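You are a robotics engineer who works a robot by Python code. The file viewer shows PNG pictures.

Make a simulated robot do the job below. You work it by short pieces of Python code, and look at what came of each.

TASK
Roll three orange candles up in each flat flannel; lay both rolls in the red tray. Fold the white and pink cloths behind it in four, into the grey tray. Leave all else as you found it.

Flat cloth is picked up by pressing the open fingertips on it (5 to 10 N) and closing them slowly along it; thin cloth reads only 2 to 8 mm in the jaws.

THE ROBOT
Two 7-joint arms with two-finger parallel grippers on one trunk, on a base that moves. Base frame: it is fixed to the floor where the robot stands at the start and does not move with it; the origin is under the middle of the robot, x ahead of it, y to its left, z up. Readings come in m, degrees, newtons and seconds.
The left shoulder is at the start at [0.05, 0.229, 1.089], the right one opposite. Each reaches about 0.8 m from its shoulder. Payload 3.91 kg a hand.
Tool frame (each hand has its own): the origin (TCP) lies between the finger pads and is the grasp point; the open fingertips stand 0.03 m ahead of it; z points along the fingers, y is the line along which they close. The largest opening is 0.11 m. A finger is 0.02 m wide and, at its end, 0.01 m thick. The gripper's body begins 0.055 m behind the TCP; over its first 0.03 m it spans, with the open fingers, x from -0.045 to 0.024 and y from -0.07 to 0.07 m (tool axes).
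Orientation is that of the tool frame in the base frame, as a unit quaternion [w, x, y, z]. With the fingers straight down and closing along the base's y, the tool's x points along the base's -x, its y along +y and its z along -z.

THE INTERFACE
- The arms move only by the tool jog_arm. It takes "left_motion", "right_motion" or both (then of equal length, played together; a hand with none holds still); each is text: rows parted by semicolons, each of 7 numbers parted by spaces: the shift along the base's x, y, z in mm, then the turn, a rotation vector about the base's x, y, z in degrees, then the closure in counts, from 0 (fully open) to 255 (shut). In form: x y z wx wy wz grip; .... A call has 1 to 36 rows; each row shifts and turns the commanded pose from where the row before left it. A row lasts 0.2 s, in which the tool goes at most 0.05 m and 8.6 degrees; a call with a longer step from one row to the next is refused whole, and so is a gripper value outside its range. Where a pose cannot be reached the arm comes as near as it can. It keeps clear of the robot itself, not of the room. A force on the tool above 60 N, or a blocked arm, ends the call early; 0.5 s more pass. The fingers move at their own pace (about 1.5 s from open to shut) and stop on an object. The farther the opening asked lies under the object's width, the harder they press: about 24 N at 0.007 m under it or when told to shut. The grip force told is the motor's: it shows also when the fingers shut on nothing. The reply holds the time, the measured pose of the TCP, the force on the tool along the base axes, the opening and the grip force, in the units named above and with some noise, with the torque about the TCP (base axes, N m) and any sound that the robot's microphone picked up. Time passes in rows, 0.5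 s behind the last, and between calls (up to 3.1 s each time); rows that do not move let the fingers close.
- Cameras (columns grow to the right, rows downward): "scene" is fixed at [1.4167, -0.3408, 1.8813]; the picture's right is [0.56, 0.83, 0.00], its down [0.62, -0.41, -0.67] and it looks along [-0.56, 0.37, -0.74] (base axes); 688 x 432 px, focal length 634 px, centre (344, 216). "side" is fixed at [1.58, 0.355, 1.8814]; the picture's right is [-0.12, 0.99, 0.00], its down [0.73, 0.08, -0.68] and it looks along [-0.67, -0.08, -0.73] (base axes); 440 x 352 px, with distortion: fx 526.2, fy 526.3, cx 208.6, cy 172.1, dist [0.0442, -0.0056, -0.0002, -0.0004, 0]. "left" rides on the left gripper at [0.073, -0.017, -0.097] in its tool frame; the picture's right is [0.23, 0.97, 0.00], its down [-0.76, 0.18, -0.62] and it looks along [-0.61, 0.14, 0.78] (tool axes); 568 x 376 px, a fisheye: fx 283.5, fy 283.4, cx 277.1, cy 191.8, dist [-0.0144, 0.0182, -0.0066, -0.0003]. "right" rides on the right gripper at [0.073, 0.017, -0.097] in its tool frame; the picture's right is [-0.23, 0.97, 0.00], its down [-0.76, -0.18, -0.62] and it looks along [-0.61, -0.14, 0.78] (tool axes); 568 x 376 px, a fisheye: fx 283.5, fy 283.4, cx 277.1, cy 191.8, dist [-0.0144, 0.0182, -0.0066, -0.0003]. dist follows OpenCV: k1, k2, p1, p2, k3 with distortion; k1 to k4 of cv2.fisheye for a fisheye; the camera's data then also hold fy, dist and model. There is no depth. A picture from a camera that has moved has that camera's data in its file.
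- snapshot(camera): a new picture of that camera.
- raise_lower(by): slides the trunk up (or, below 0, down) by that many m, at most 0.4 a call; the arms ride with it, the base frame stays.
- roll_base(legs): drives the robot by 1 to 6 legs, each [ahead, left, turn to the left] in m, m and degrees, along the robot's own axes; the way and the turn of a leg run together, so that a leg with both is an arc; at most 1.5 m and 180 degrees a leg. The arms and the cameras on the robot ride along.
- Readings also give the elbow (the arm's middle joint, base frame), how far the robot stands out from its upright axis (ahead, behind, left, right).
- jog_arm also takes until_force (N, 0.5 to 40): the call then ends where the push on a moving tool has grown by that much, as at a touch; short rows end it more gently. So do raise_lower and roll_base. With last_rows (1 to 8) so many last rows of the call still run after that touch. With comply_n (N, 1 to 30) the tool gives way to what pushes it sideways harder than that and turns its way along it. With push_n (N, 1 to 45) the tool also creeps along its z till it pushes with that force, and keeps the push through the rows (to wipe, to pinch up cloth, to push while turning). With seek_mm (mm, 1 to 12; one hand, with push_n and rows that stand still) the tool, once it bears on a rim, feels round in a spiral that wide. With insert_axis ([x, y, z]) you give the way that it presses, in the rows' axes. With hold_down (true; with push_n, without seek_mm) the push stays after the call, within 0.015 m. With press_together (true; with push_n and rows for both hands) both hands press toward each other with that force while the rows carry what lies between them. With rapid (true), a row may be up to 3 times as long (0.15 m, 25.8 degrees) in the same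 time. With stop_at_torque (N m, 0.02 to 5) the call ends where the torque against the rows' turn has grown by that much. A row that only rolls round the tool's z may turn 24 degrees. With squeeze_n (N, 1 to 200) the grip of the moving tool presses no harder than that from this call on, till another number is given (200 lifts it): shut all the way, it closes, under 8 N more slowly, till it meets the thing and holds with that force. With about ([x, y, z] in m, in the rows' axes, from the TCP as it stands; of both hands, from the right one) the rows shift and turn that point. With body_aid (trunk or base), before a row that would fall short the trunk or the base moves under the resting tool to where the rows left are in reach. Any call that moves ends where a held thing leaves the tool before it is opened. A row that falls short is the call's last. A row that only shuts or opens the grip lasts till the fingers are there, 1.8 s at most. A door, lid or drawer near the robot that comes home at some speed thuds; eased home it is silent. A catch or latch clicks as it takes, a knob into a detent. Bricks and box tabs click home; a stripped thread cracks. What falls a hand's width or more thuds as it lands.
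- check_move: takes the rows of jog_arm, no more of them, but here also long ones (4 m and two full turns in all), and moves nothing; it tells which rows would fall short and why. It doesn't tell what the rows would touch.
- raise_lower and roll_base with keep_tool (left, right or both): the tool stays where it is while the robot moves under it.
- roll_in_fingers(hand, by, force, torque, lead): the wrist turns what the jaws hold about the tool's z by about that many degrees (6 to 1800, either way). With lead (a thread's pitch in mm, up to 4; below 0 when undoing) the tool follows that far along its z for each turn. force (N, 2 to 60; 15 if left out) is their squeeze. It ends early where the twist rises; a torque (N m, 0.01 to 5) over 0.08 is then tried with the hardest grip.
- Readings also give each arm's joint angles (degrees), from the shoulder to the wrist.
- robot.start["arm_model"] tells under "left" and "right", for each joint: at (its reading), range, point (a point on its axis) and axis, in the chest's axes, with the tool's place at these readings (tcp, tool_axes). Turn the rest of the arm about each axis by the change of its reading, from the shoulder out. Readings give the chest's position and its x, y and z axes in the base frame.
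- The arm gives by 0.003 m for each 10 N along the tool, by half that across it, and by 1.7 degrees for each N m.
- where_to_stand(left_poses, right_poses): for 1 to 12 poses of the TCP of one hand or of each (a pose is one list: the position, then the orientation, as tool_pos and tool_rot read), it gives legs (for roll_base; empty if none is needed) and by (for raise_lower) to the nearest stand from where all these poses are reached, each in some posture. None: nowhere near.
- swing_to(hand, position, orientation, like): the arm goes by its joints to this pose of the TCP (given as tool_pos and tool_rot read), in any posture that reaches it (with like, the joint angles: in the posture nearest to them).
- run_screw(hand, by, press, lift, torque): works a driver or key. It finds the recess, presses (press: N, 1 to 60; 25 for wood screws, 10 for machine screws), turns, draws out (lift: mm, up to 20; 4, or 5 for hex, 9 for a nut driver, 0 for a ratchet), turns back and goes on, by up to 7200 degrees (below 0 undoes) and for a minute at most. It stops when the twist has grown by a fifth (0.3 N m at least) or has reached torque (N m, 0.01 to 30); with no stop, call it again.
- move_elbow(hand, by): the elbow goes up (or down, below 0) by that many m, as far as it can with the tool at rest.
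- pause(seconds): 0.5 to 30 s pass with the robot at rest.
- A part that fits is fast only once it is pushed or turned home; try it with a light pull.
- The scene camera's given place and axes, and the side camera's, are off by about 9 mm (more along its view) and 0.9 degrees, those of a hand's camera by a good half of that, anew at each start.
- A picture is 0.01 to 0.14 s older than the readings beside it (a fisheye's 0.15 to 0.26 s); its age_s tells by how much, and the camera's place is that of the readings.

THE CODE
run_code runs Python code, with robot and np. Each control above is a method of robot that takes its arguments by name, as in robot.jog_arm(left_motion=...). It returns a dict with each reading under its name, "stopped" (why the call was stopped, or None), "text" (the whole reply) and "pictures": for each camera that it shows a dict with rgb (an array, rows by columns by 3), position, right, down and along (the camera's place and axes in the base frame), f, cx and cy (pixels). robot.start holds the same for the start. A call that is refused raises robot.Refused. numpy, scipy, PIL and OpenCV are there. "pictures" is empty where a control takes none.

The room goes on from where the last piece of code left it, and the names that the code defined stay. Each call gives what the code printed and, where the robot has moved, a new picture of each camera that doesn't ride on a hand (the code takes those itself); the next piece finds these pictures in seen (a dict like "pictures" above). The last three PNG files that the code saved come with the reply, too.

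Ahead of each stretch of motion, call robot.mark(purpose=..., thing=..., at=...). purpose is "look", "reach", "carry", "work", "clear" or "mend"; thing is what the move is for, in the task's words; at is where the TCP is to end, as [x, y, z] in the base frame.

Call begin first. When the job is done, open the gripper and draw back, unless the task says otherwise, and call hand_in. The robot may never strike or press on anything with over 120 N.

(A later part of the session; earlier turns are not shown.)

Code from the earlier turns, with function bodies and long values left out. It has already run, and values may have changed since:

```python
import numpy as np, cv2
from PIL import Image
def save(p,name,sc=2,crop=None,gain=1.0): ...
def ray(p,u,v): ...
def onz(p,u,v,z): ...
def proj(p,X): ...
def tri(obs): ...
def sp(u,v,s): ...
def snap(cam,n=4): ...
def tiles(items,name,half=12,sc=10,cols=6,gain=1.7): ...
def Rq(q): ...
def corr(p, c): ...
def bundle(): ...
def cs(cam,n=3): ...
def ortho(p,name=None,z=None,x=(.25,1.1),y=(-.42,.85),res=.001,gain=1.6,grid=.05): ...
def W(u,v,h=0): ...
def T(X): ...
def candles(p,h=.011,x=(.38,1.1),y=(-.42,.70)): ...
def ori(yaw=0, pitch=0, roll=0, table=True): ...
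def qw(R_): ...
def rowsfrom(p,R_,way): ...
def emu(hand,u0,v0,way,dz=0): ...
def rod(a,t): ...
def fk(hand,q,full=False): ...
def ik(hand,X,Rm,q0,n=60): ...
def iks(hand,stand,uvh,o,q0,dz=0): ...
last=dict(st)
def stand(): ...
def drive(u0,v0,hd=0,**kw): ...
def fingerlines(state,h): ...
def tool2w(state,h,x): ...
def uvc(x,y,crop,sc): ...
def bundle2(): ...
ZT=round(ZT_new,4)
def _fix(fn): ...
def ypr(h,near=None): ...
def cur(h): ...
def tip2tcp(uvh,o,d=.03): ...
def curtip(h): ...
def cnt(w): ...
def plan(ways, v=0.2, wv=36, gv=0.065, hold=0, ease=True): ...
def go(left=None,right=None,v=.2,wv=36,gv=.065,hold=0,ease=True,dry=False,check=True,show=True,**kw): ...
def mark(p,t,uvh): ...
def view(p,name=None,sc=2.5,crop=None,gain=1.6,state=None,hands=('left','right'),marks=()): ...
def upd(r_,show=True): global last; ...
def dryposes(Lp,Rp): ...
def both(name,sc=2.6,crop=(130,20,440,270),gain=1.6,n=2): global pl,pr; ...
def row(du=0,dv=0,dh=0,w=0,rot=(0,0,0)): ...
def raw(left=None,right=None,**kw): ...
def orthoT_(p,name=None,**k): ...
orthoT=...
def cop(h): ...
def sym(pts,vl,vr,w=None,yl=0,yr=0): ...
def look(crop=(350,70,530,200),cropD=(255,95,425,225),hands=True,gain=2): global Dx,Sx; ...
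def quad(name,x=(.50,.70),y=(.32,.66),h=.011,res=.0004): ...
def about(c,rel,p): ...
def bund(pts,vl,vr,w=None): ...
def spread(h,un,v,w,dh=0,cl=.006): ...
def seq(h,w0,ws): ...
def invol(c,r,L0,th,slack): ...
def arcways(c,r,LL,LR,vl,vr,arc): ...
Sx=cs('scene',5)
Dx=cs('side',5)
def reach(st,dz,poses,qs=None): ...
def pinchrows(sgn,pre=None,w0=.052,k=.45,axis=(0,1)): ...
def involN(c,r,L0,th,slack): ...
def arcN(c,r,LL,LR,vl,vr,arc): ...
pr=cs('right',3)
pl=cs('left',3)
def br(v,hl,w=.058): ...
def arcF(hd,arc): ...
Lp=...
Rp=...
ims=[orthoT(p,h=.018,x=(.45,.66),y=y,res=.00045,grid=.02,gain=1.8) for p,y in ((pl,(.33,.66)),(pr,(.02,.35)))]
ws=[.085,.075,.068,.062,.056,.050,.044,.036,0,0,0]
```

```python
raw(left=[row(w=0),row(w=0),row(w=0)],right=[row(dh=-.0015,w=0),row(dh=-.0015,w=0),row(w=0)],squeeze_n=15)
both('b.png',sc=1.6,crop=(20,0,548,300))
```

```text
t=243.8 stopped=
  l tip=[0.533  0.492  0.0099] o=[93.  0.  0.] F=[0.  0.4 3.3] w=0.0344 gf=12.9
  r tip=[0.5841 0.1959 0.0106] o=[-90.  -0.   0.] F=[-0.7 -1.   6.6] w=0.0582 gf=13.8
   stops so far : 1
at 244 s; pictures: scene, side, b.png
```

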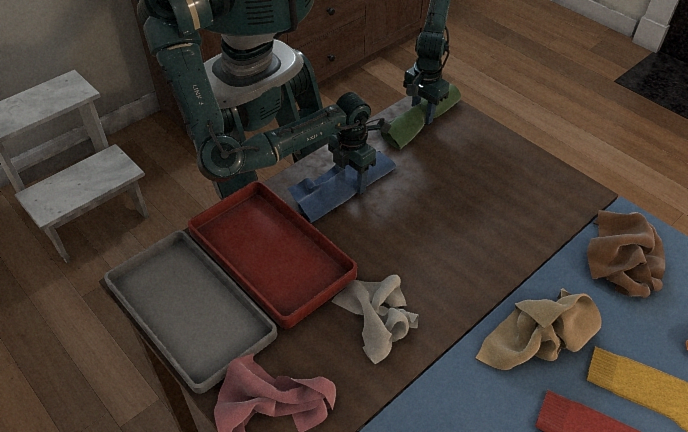

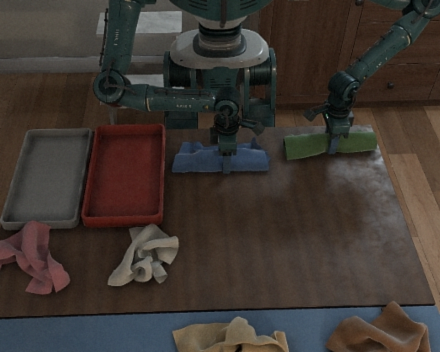

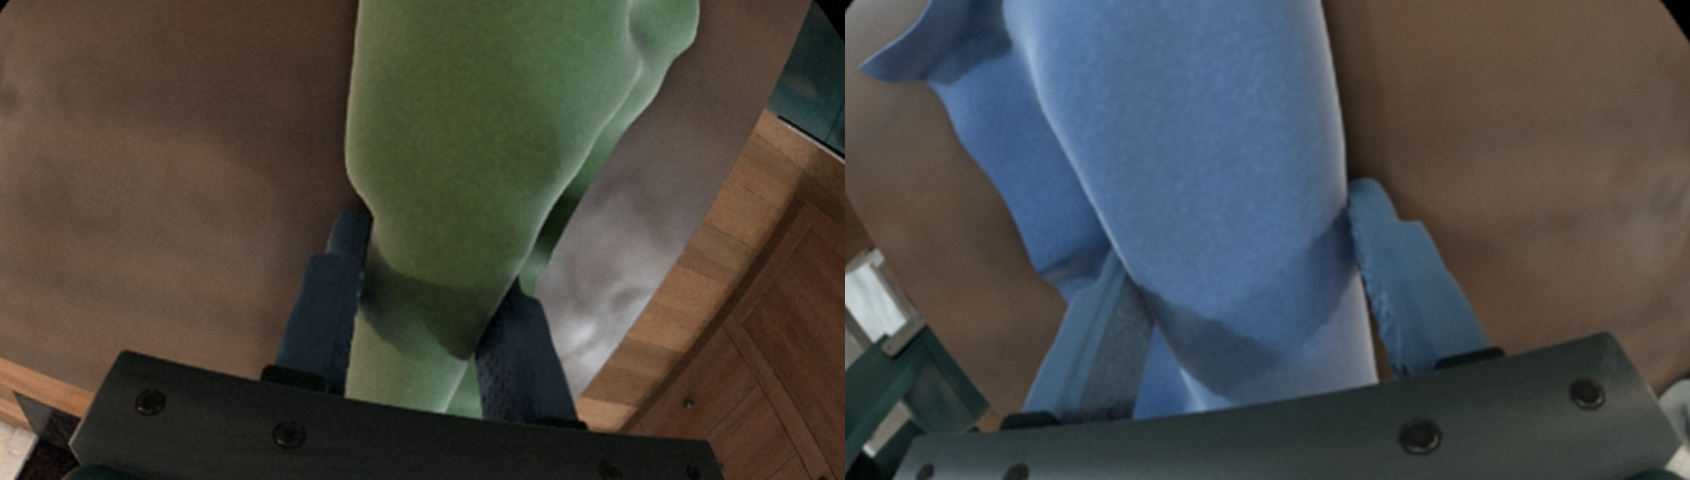

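```python
mark('carry','rolls',(.584,.196,.025))
raw(left=[row(dh=.002,w=0)]*6,right=[row(dh=.0025,w=0)]*6)
look(crop=(280,75,480,235),cropD=(165,110,395,190),hands=False)
Image.fromarray(np.vstack([view(Sx,crop=(280,75,480,235),sc=7,gain=2.2)[:,:1380],view(Dx,crop=(165,110,395,190),sc=6,gain=2.2)])).save('a.png')
both('b.png',sc=1.6,crop=(20,0,548,300))
```

```text
t=245.9 stopped=stopped in row 6 (right hand): the held thing left the tool; the commanded pose is now the
  l tip=[0.5332 0.4923 0.0212] o=[93.  0.  0.] F=[-0.1  0.2 -0.6] w=0.0218 gf=12.8
  r tip=[0.5836 0.1953 0.0237] o=[-90.  -0.  -0.] F=[-0.8  0.3  0.4] w=0.0452 gf=0.4
   stops so far : 1
at 246 s; pictures: scene, side, a.png, b.png
```

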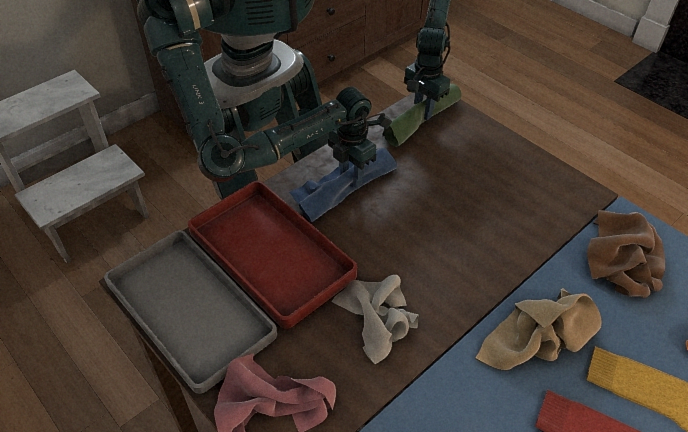

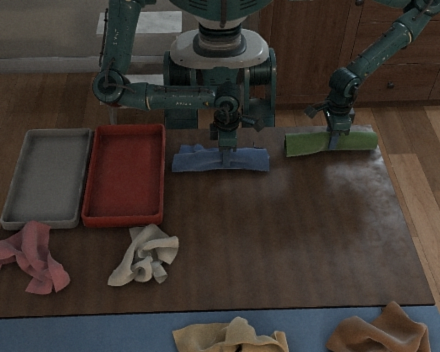

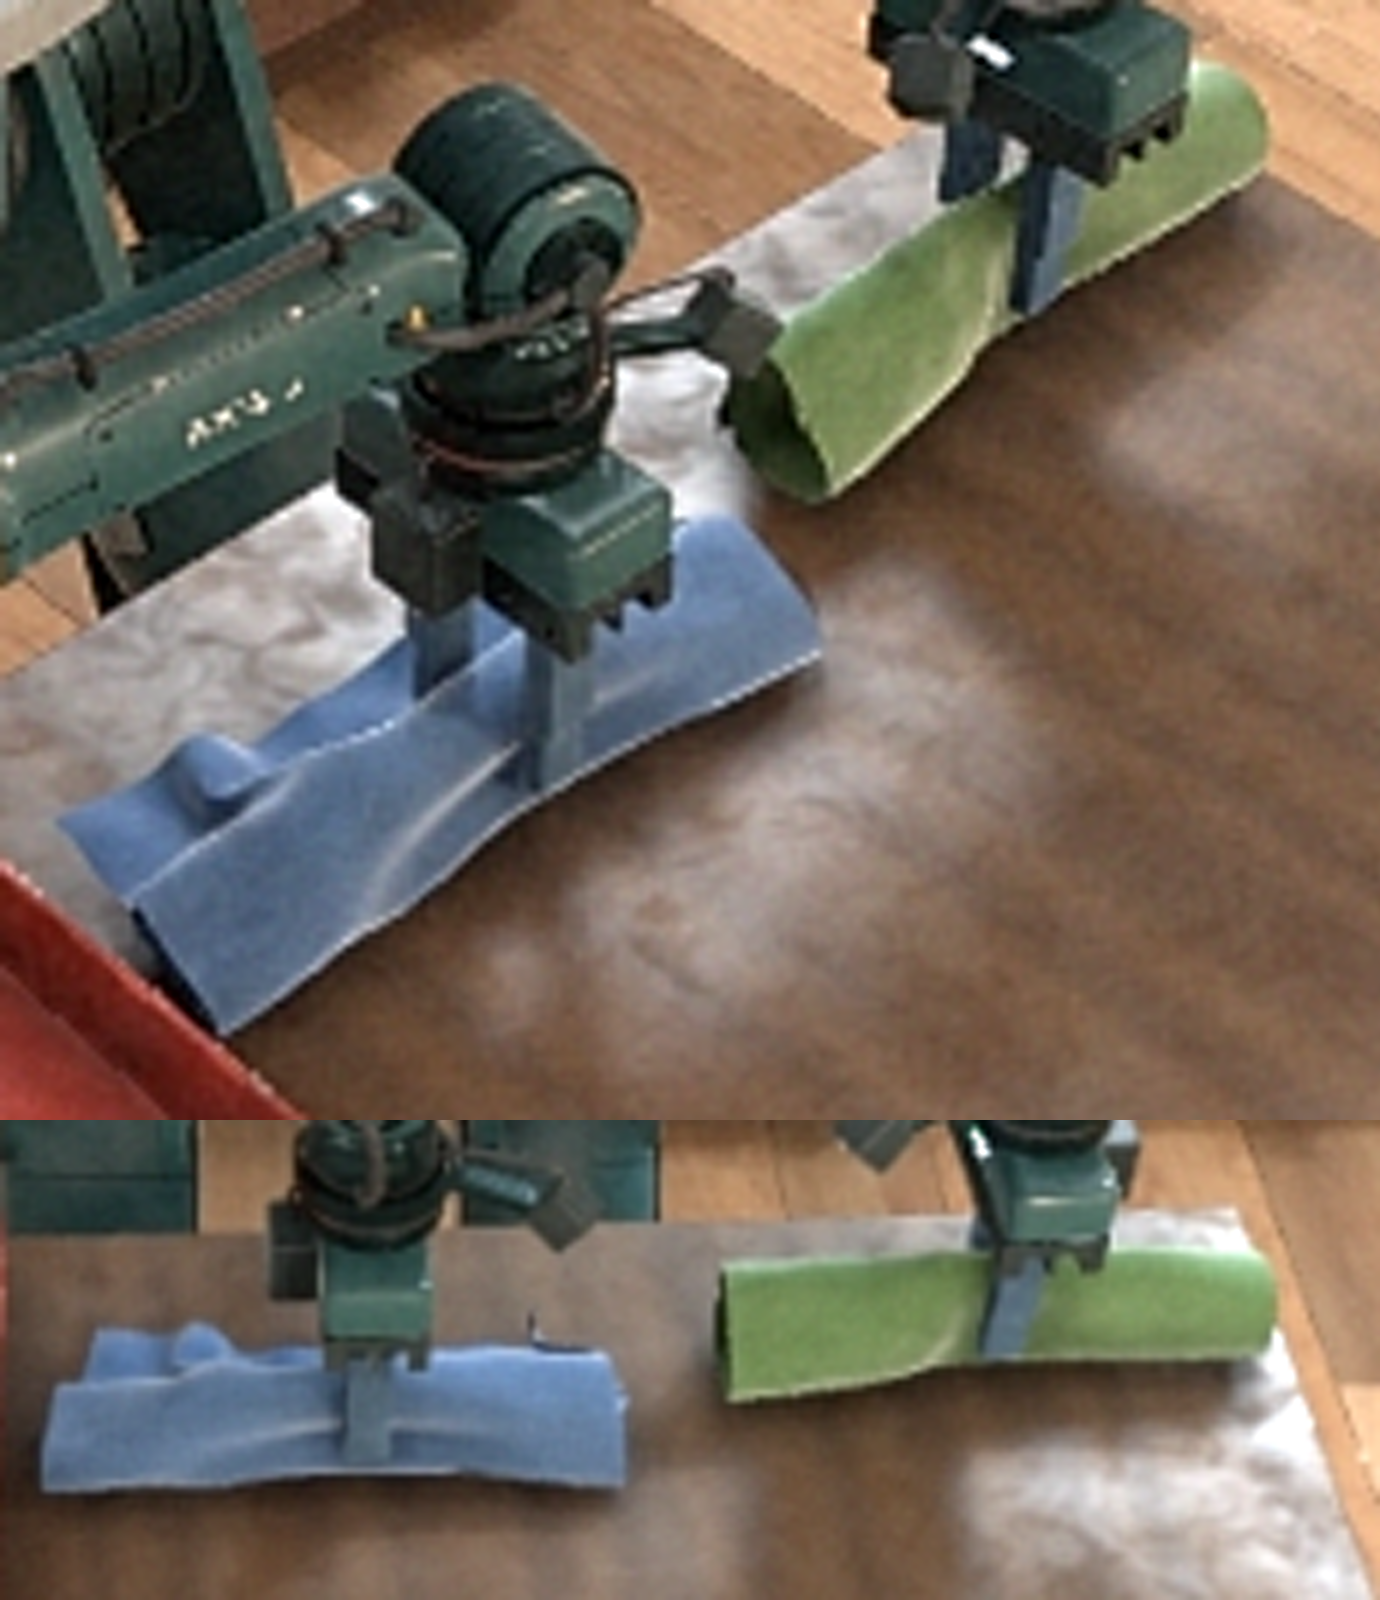

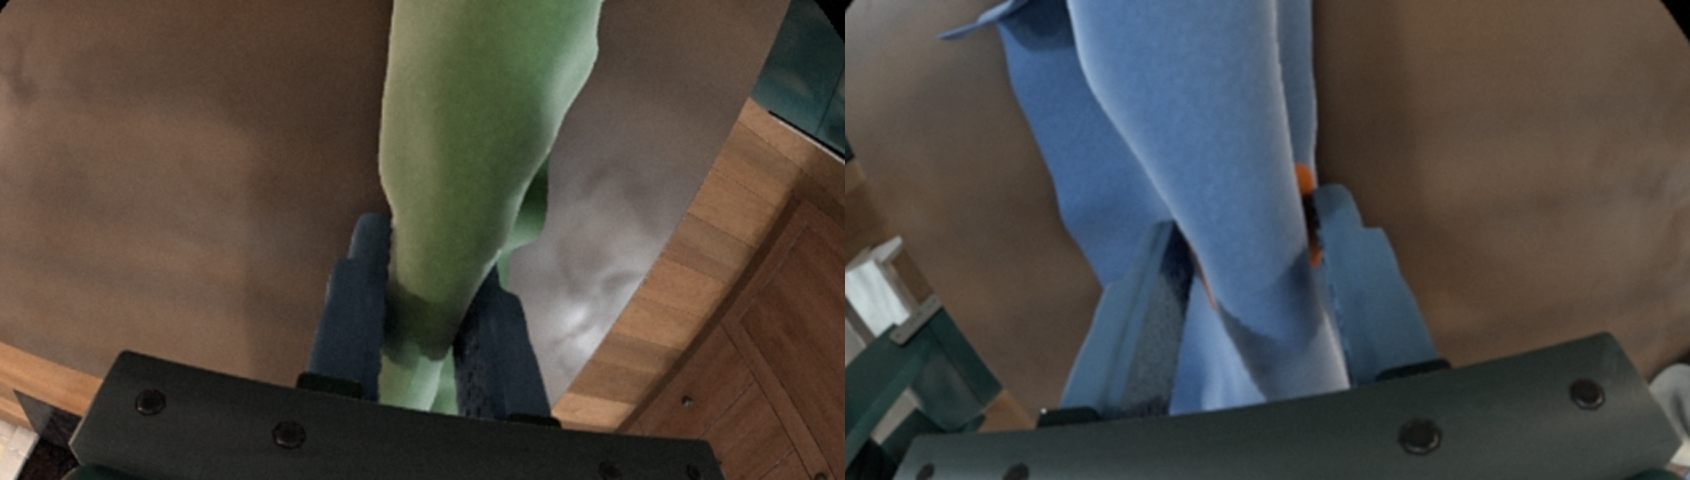

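```python
pr=cs('right',4);pl=cs('left',4)
Image.fromarray(np.hstack([view(pr,sc=4,crop=(170,0,400,280),gain=1.8),view(pl,sc=4,crop=(200,0,420,280),gain=1.8)])).save('b.png')
Sx=cs('scene',8);Dx=cs('side',8)
mk=[W(u,.06,h) for u,h in((.555,0),(.622,0),(.622,.02),(.5835,.04))]
Image.fromarray(np.hstack([view(Sx,crop=(280,140,410,230),sc=8,gain=2.4),view(Dx,crop=(190,120,270,210),sc=8,gain=2.4)])).save('a.png')
for px in((20+460/1.6,180/1.6),(20+470/1.6,255/1.6),(20+360/1.6,290/1.6)):
    print([T(onz(pr,px[0],px[1],ZT+h+.0075)).round(4) for h in(.012,.018,.025)])
```

```text
[array([0.6028, 0.2067, 0.0195]), array([0.6026, 0.2092, 0.0255]), array([0.6024, 0.2121, 0.0325])]
[array([0.6015, 0.1803, 0.0195]), array([0.6014, 0.1841, 0.0255]), array([0.6012, 0.1885, 0.0325])]
[array([0.563 , 0.1751, 0.0195]), array([0.5648, 0.1791, 0.0255]), array([0.5668, 0.1838, 0.0325])]
at 246 s; pictures: b.png, a.png
```

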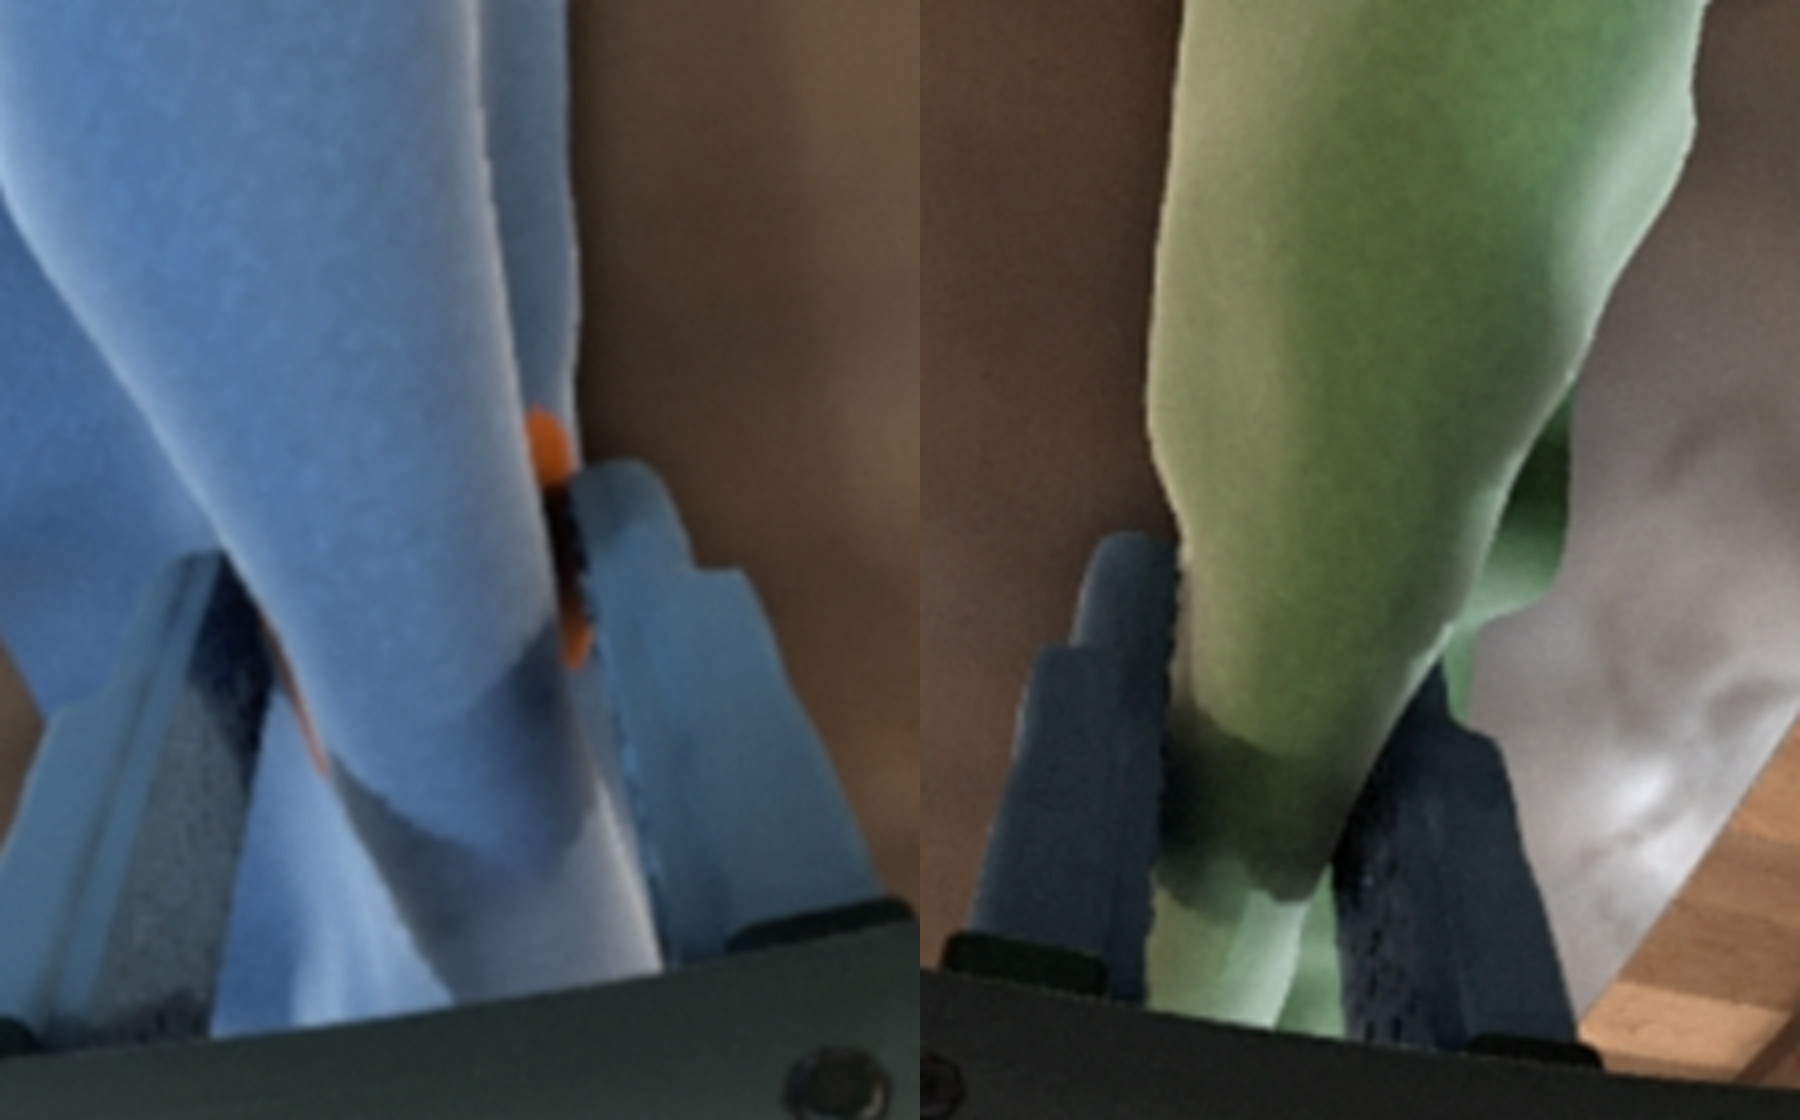

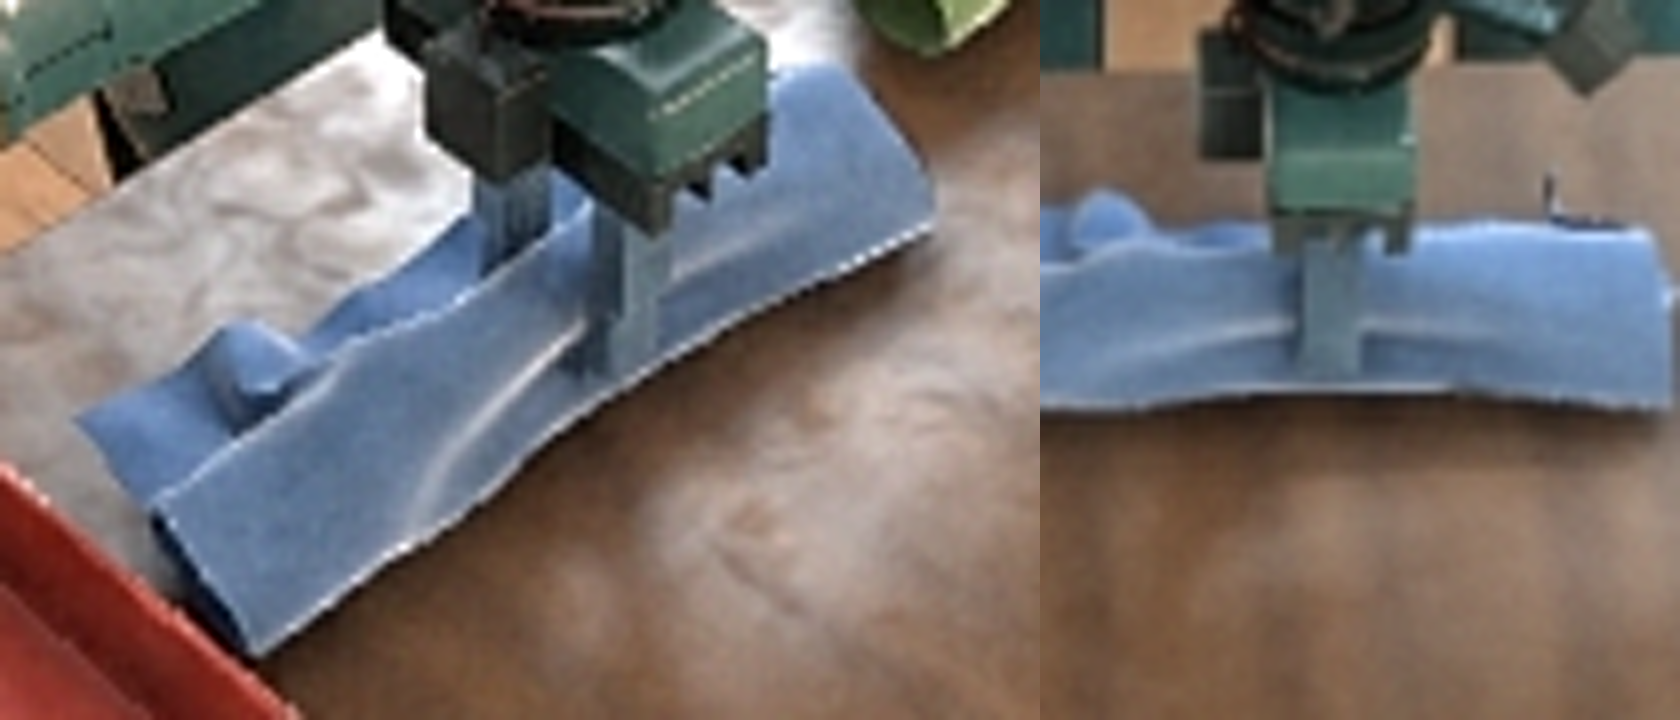

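```python
mark('mend','blue roll',(.584,.196,.008))
go(right=[((.5838,.196,.0235),None,.07),((.5838,.196,.0145),None,.07)],v=.04)
raw(right=[row(w=0)],squeeze_n=15)
if last['right_grip_width']>.052:
    raw(right=[row(dh=-.0016,w=0)]*4,squeeze_n=15)
both('b.png',sc=1.6,crop=(20,0,548,300))
```

```text
t=249.3 stopped=
  l tip=[0.5332 0.4924 0.0212] o=[93.  0.  0.] F=[ 0.1  0.1 -0.5] w=0.0218 gf=13.2
  r tip=[0.5839 0.1966 0.0143] o=[-90.  -0.  -0.] F=[-0.3  0.4  0.1] w=0.0699 gf=0.0
   stops so far : 1
t=251.8 stopped=
  l tip=[0.5332 0.4924 0.0212] o=[93.  0.  0.] F=[ 0.   0.1 -0.5] w=0.0218 gf=12.5
  r tip=[0.5841 0.1965 0.0144] o=[-90.   0.   0.] F=[-0.2  0.5  0.2] w=0.0211 gf=14.0
   left_mean force : [0.03, 0.07, -0.39]
   right_mean force : [-0.47, 0.4, 0.43]
   stops so far : 1
at 252 s; pictures: scene, side, b.png
```

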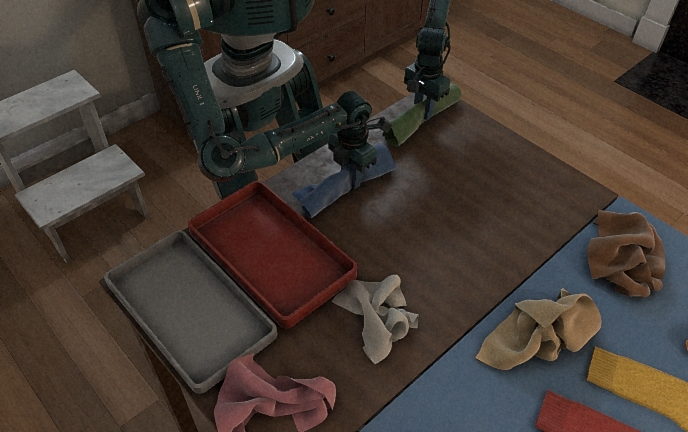

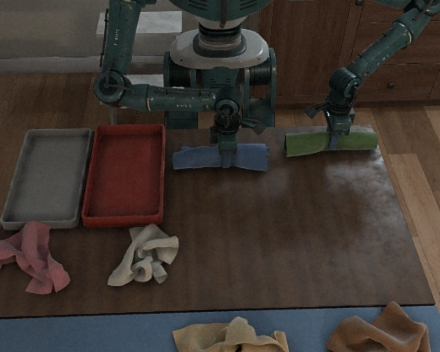

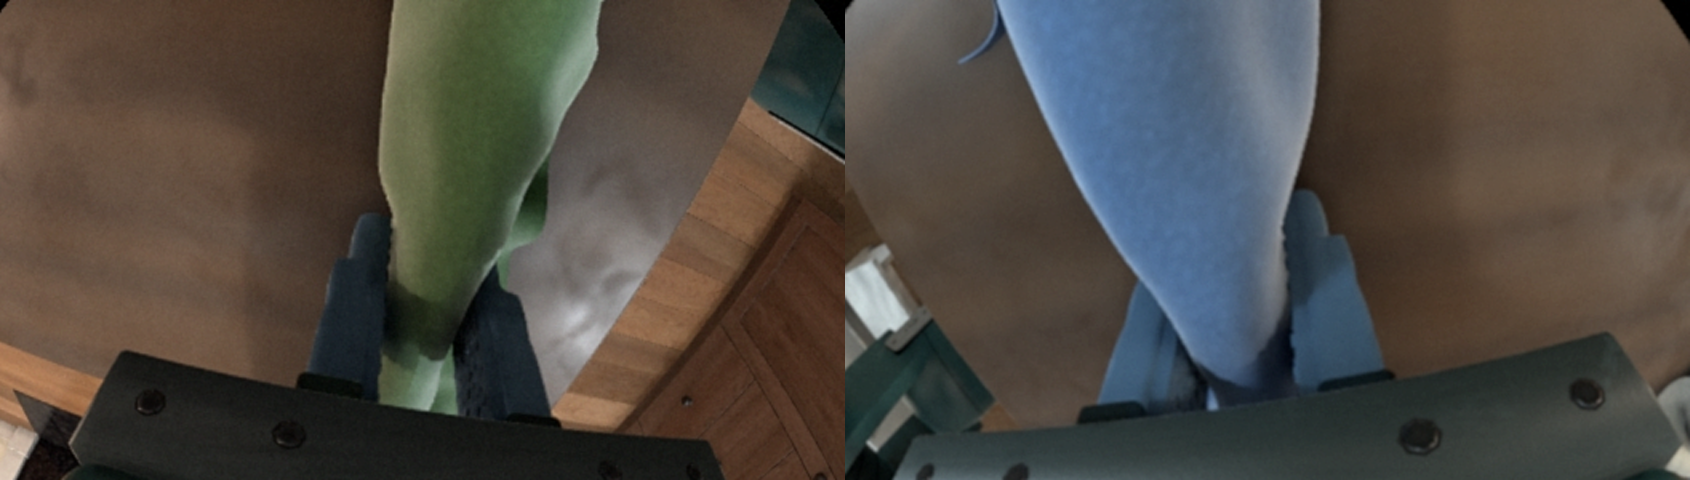

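```python
mark('carry','rolls',(.584,.196,.06))
go(left=[((.533,.492,.06),None,0)],right=[((.584,.196,.06),None,0)],v=.03,hold=2)
Sx=cs('scene',6);Dx=cs('side',6)
Image.fromarray(np.vstack([view(Sx,crop=(280,65,480,225),sc=7,gain=2.2)[:,:1380],view(Dx,crop=(165,100,395,180),sc=6,gain=2.2)])).save('a.png')
both('b.png',sc=1.6,crop=(20,0,548,300))
print(last['left_ft_torque'],last['right_ft_torque'])
```

```text
t=254.0 stopped=
  l tip=[0.5334 0.4921 0.0598] o=[93.  0.  0.] F=[ 0.   0.4 -1.9] w=0.0218 gf=12.5
  r tip=[0.5845 0.1954 0.0605] o=[-90.  -0.  -0.] F=[-0.4  0.3 -1.8] w=0.0211 gf=13.7
   left_mean force : [0.01, 0.47, -1.73]
   right_mean force : [-0.27, 0.26, -1.65]
   stops so far : 1
[-0.05, 0.0, 0.0] [-0.04, -0.06, 0.0]
at 254 s; pictures: scene, side, a.png, b.png
```

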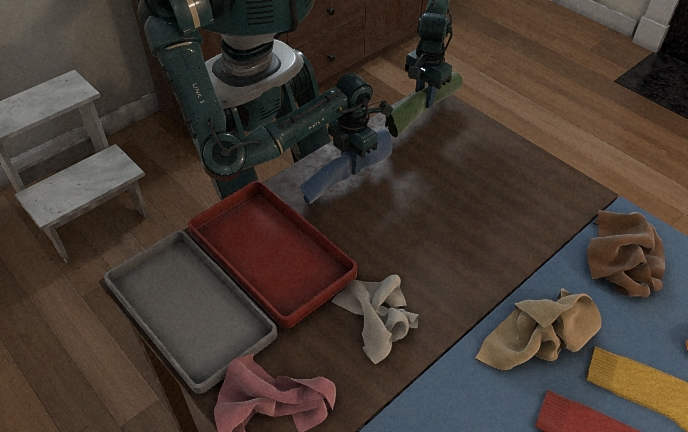

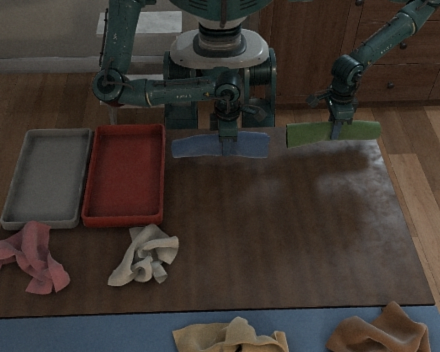

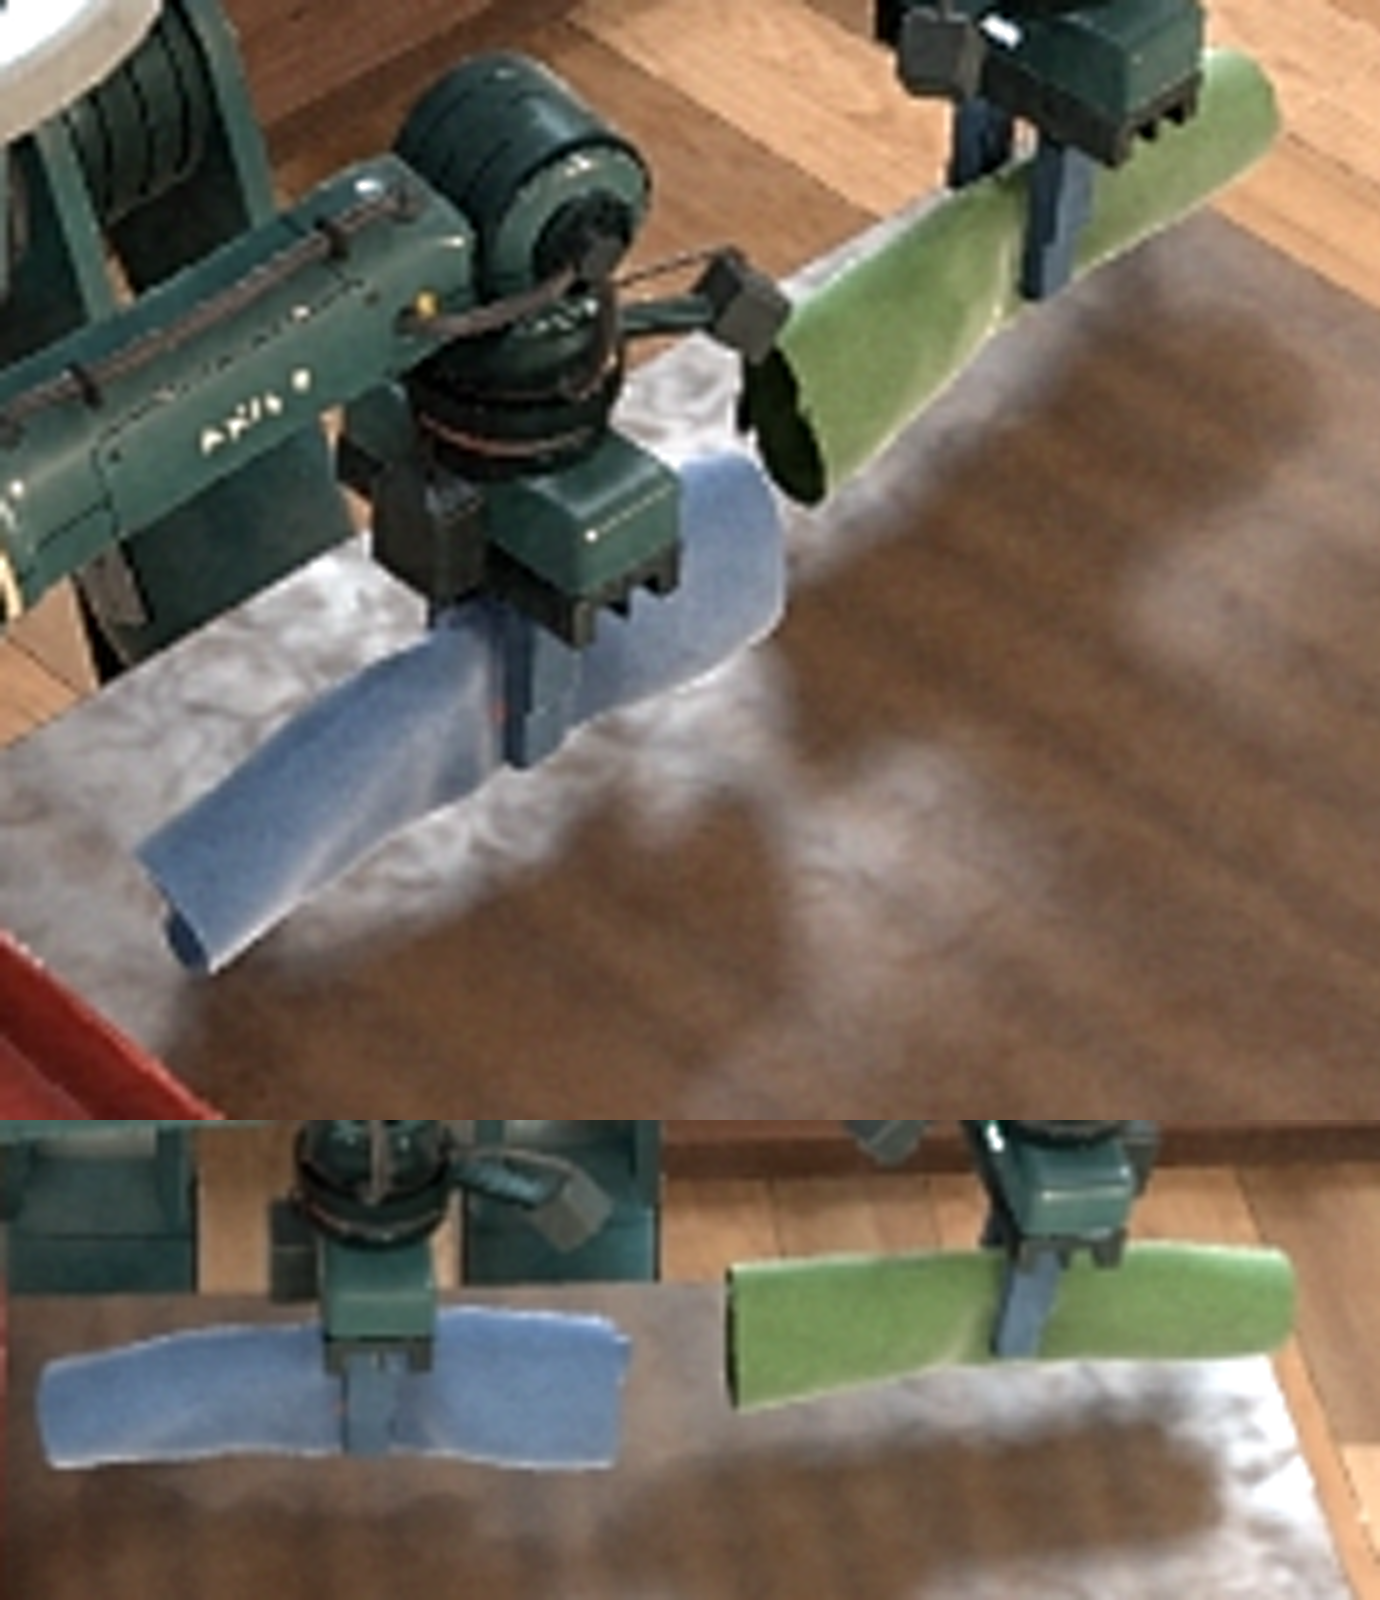

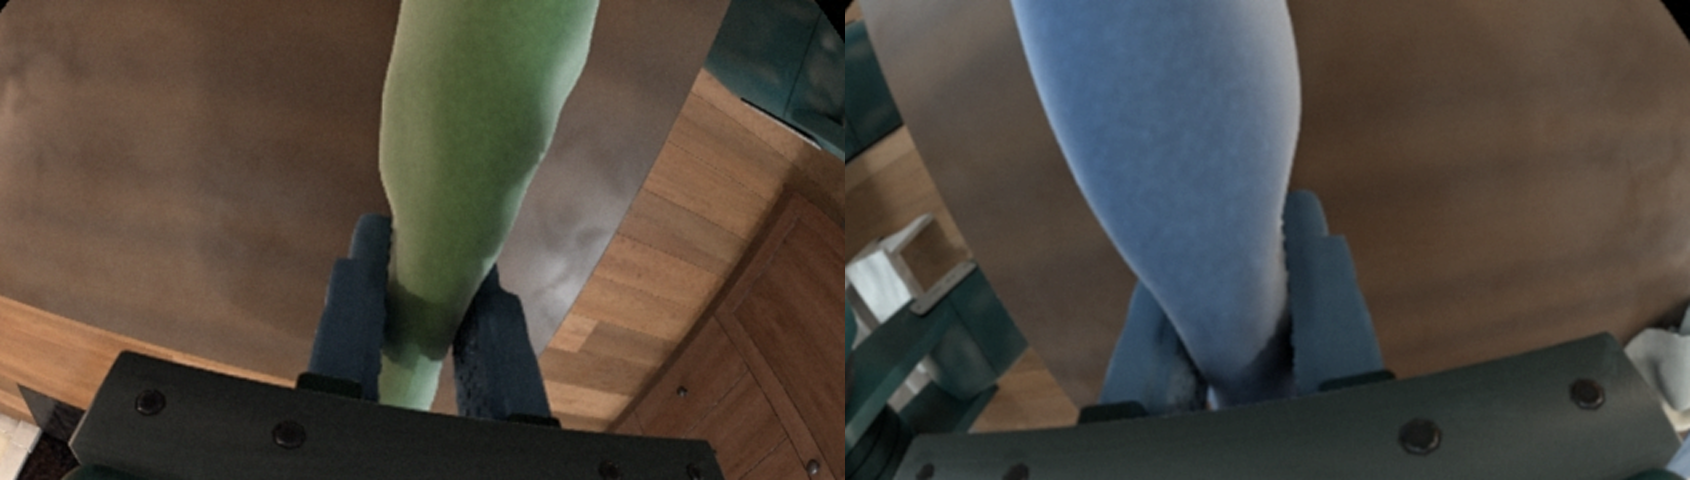

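```python
mark('carry','rolls',(.609,-.099,.09))
go(left=[((.545,.475,.095),(75,0,0),0),((.58,.30,.10),(0,0,0),0)],right=[((.58,.18,.097),(-72,0,0),0),((.57,.025,.10),(0,0,0),0)],v=.12,wv=36)
drive(.283,.065,0)
Sx=cs('scene',6);Dx=cs('side',6)
Image.fromarray(np.hstack([view(Sx,crop=(170,120,450,340),sc=4,gain=2.2),view(Dx,crop=(70,70,270,246),sc=5,gain=2.2)])).save('a.png')
both('b.png',sc=1.6,crop=(20,0,548,300))
```

```text
t=257.4 stopped=
  l tip=[0.5794 0.2994 0.1001] o=[-0. -0.  0.] F=[ 0.1  0.7 -1.8] w=0.0218 gf=12.4
  r tip=[0.5692 0.025  0.1   ] o=[-0.  0.  0.] F=[-0.3  0.7 -1.6] w=0.0211 gf=14.3
   stops so far : 1
t=262.5 stopped=
  l tip=[0.6174 0.1782 0.1003] o=[ 0. -0. -0.] F=[ 0.   0.6 -2. ] w=0.0218 gf=12.5
  r tip=[ 0.6074 -0.0958  0.0997] o=[-0.  0.  0.] F=[-0.2  0.5 -1.6] w=0.0211 gf=14.1
   stops so far : 1
stand [0.2827 0.0689 0.1   ]
at 263 s; pictures: scene, side, b.png
```

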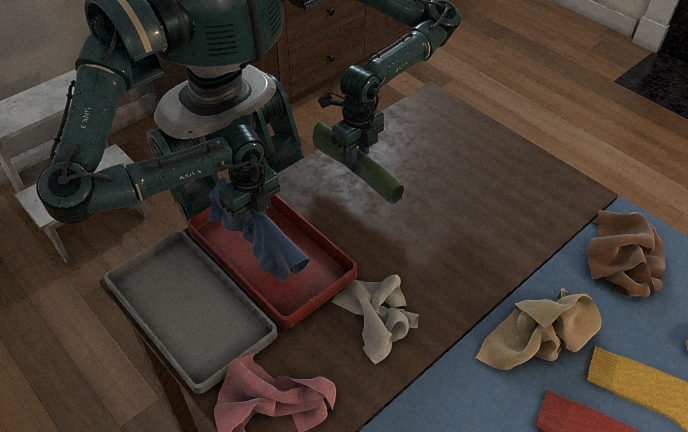

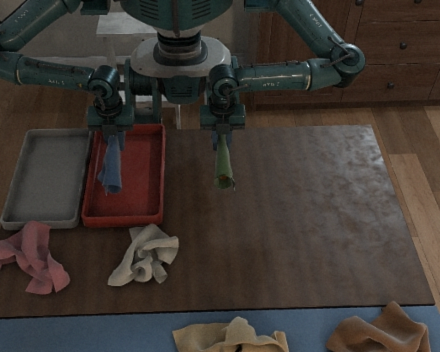

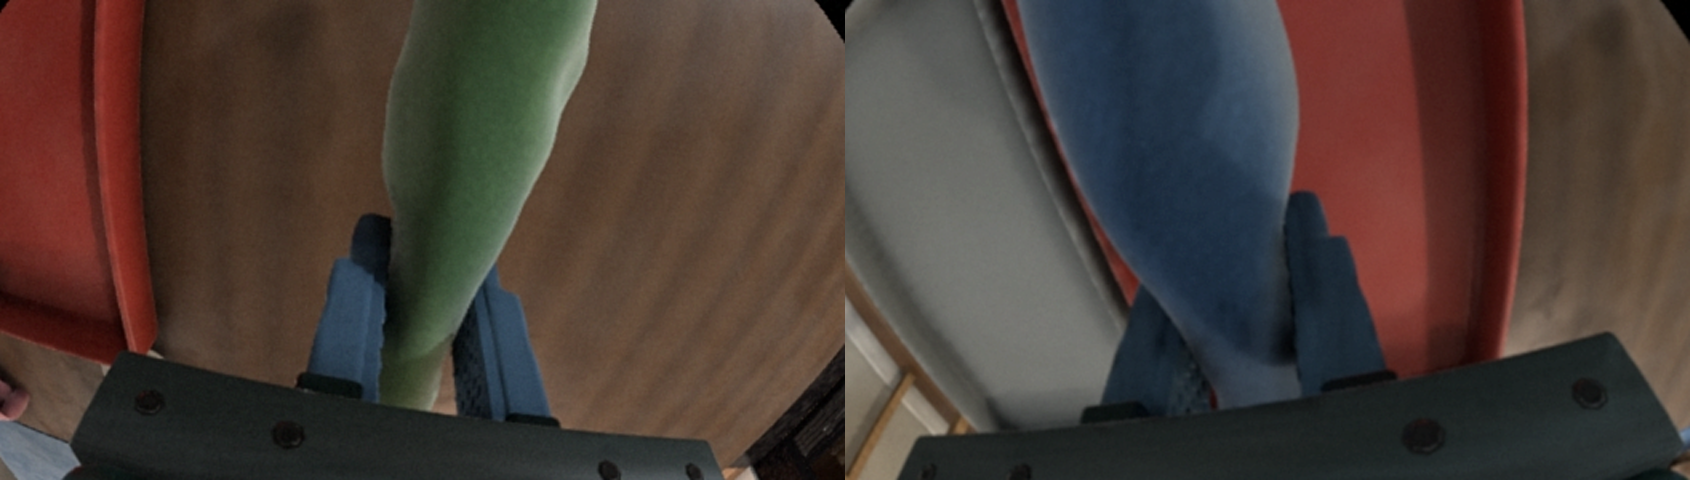

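```python
Sx=cs('scene',8);Dx=cs('side',8)
tr=curtip('right');tl=curtip('left')
mk=[W(tr[0]+du,tr[1],tr[2]-.007+dh) for du in(-.12,0,.15) for dh in(0,.05)]+[W(tl[0]+du,tl[1],tl[2]-.005+dh) for du in(-.125,0,.135) for dh in(0,.05)]
a=view(Sx,crop=(190,105,420,300),sc=5,gain=2.4,marks=mk);b=view(Dx,crop=(85,105,250,222),sc=7,gain=2.4,marks=mk)
Image.fromarray(a).save('a.png');Image.fromarray(b).save('b.png')
```

```text
at 263 s; pictures: a.png, b.png
```

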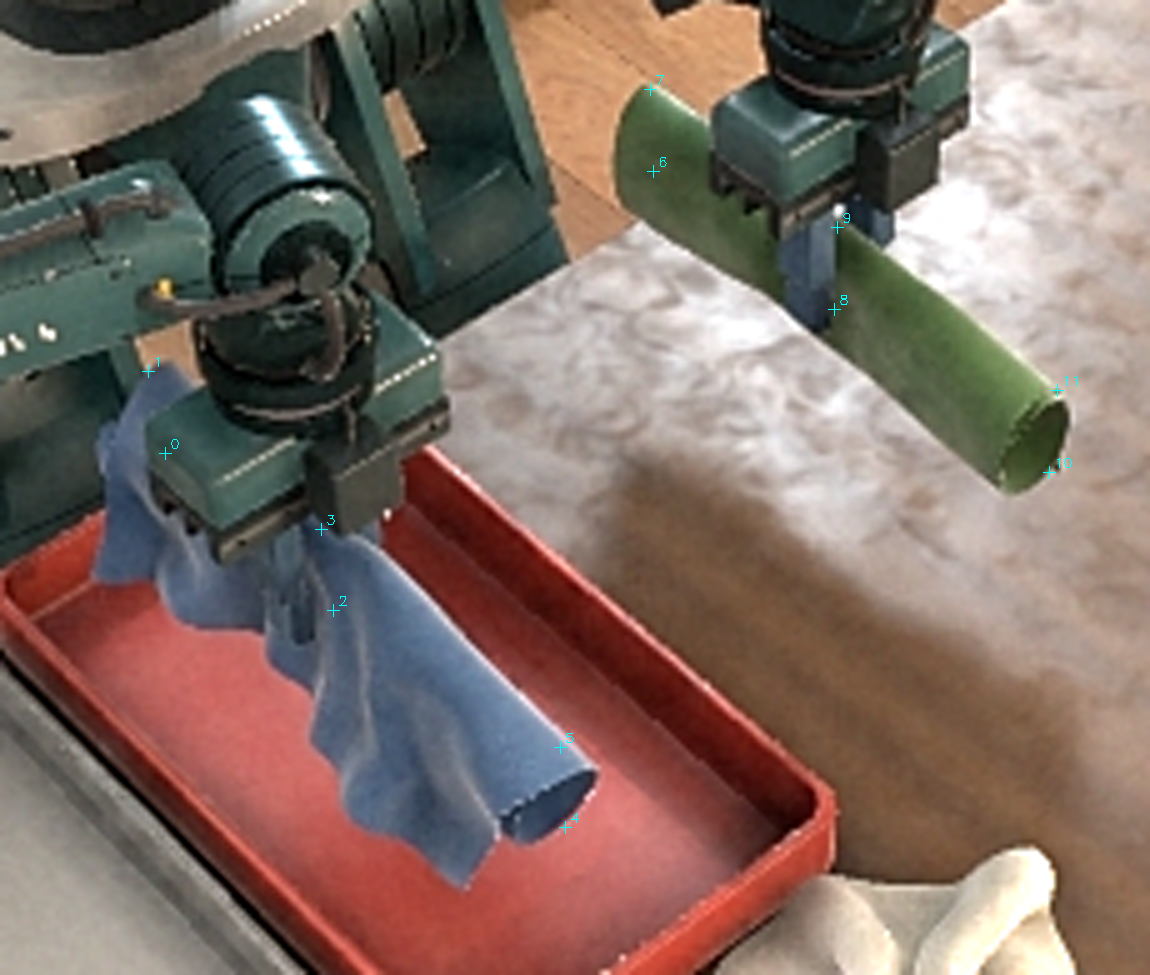

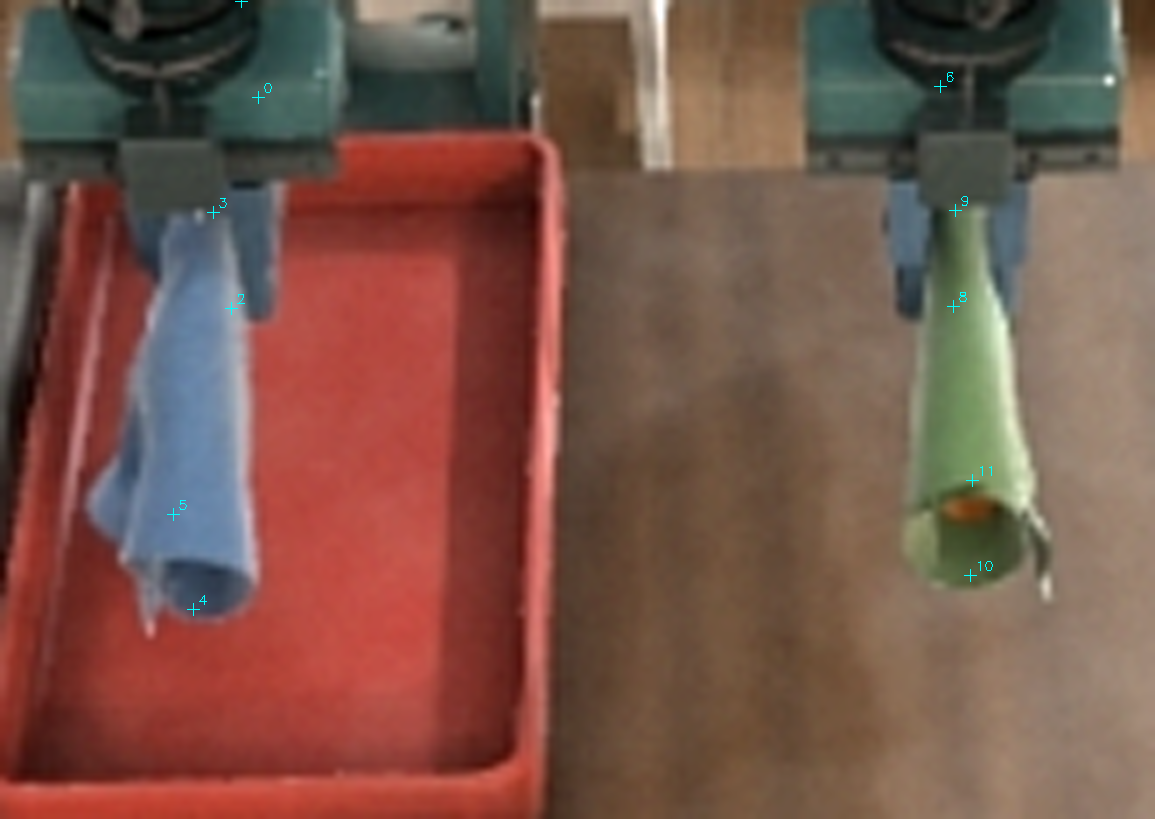

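```python
mark('carry','blue roll',(.61,-.102,.02))
go(right=[((.61,-.068,.072),(0,0,0),0),((.61,-.068,.052),(0,0,2),0),((.61,-.088,.032),(0,0,9),0),((.61,-.102,.022),(0,0,15),0)],v=[.08,.06,.04,.03],wv=20,hold=1)
def trayview():
    global Sx,Dx
    Sx=cs('scene',6);Dx=cs('side',6)
    Image.fromarray(np.hstack([view(Sx,crop=(180,160,370,335),sc=5,gain=2.4),view(Dx,crop=(70,110,190,235),sc=7,gain=2.4)])).save('a.png')
    both('b.png',sc=1.6,crop=(20,0,548,300))
trayview()
```

```text
t=265.5 stopped=
  l tip=[0.6174 0.178  0.1003] o=[ 0. -0. -0.] F=[ 0.1  0.3 -1.9] w=0.0218 gf=12.1
  r tip=[ 0.6101 -0.1022  0.0223] o=[-0. -0. 15.] F=[-0.5  0.8 -0.3] w=0.0211 gf=13.8
   stops so far : 1
at 266 s; pictures: scene, side, a.png, b.png
```

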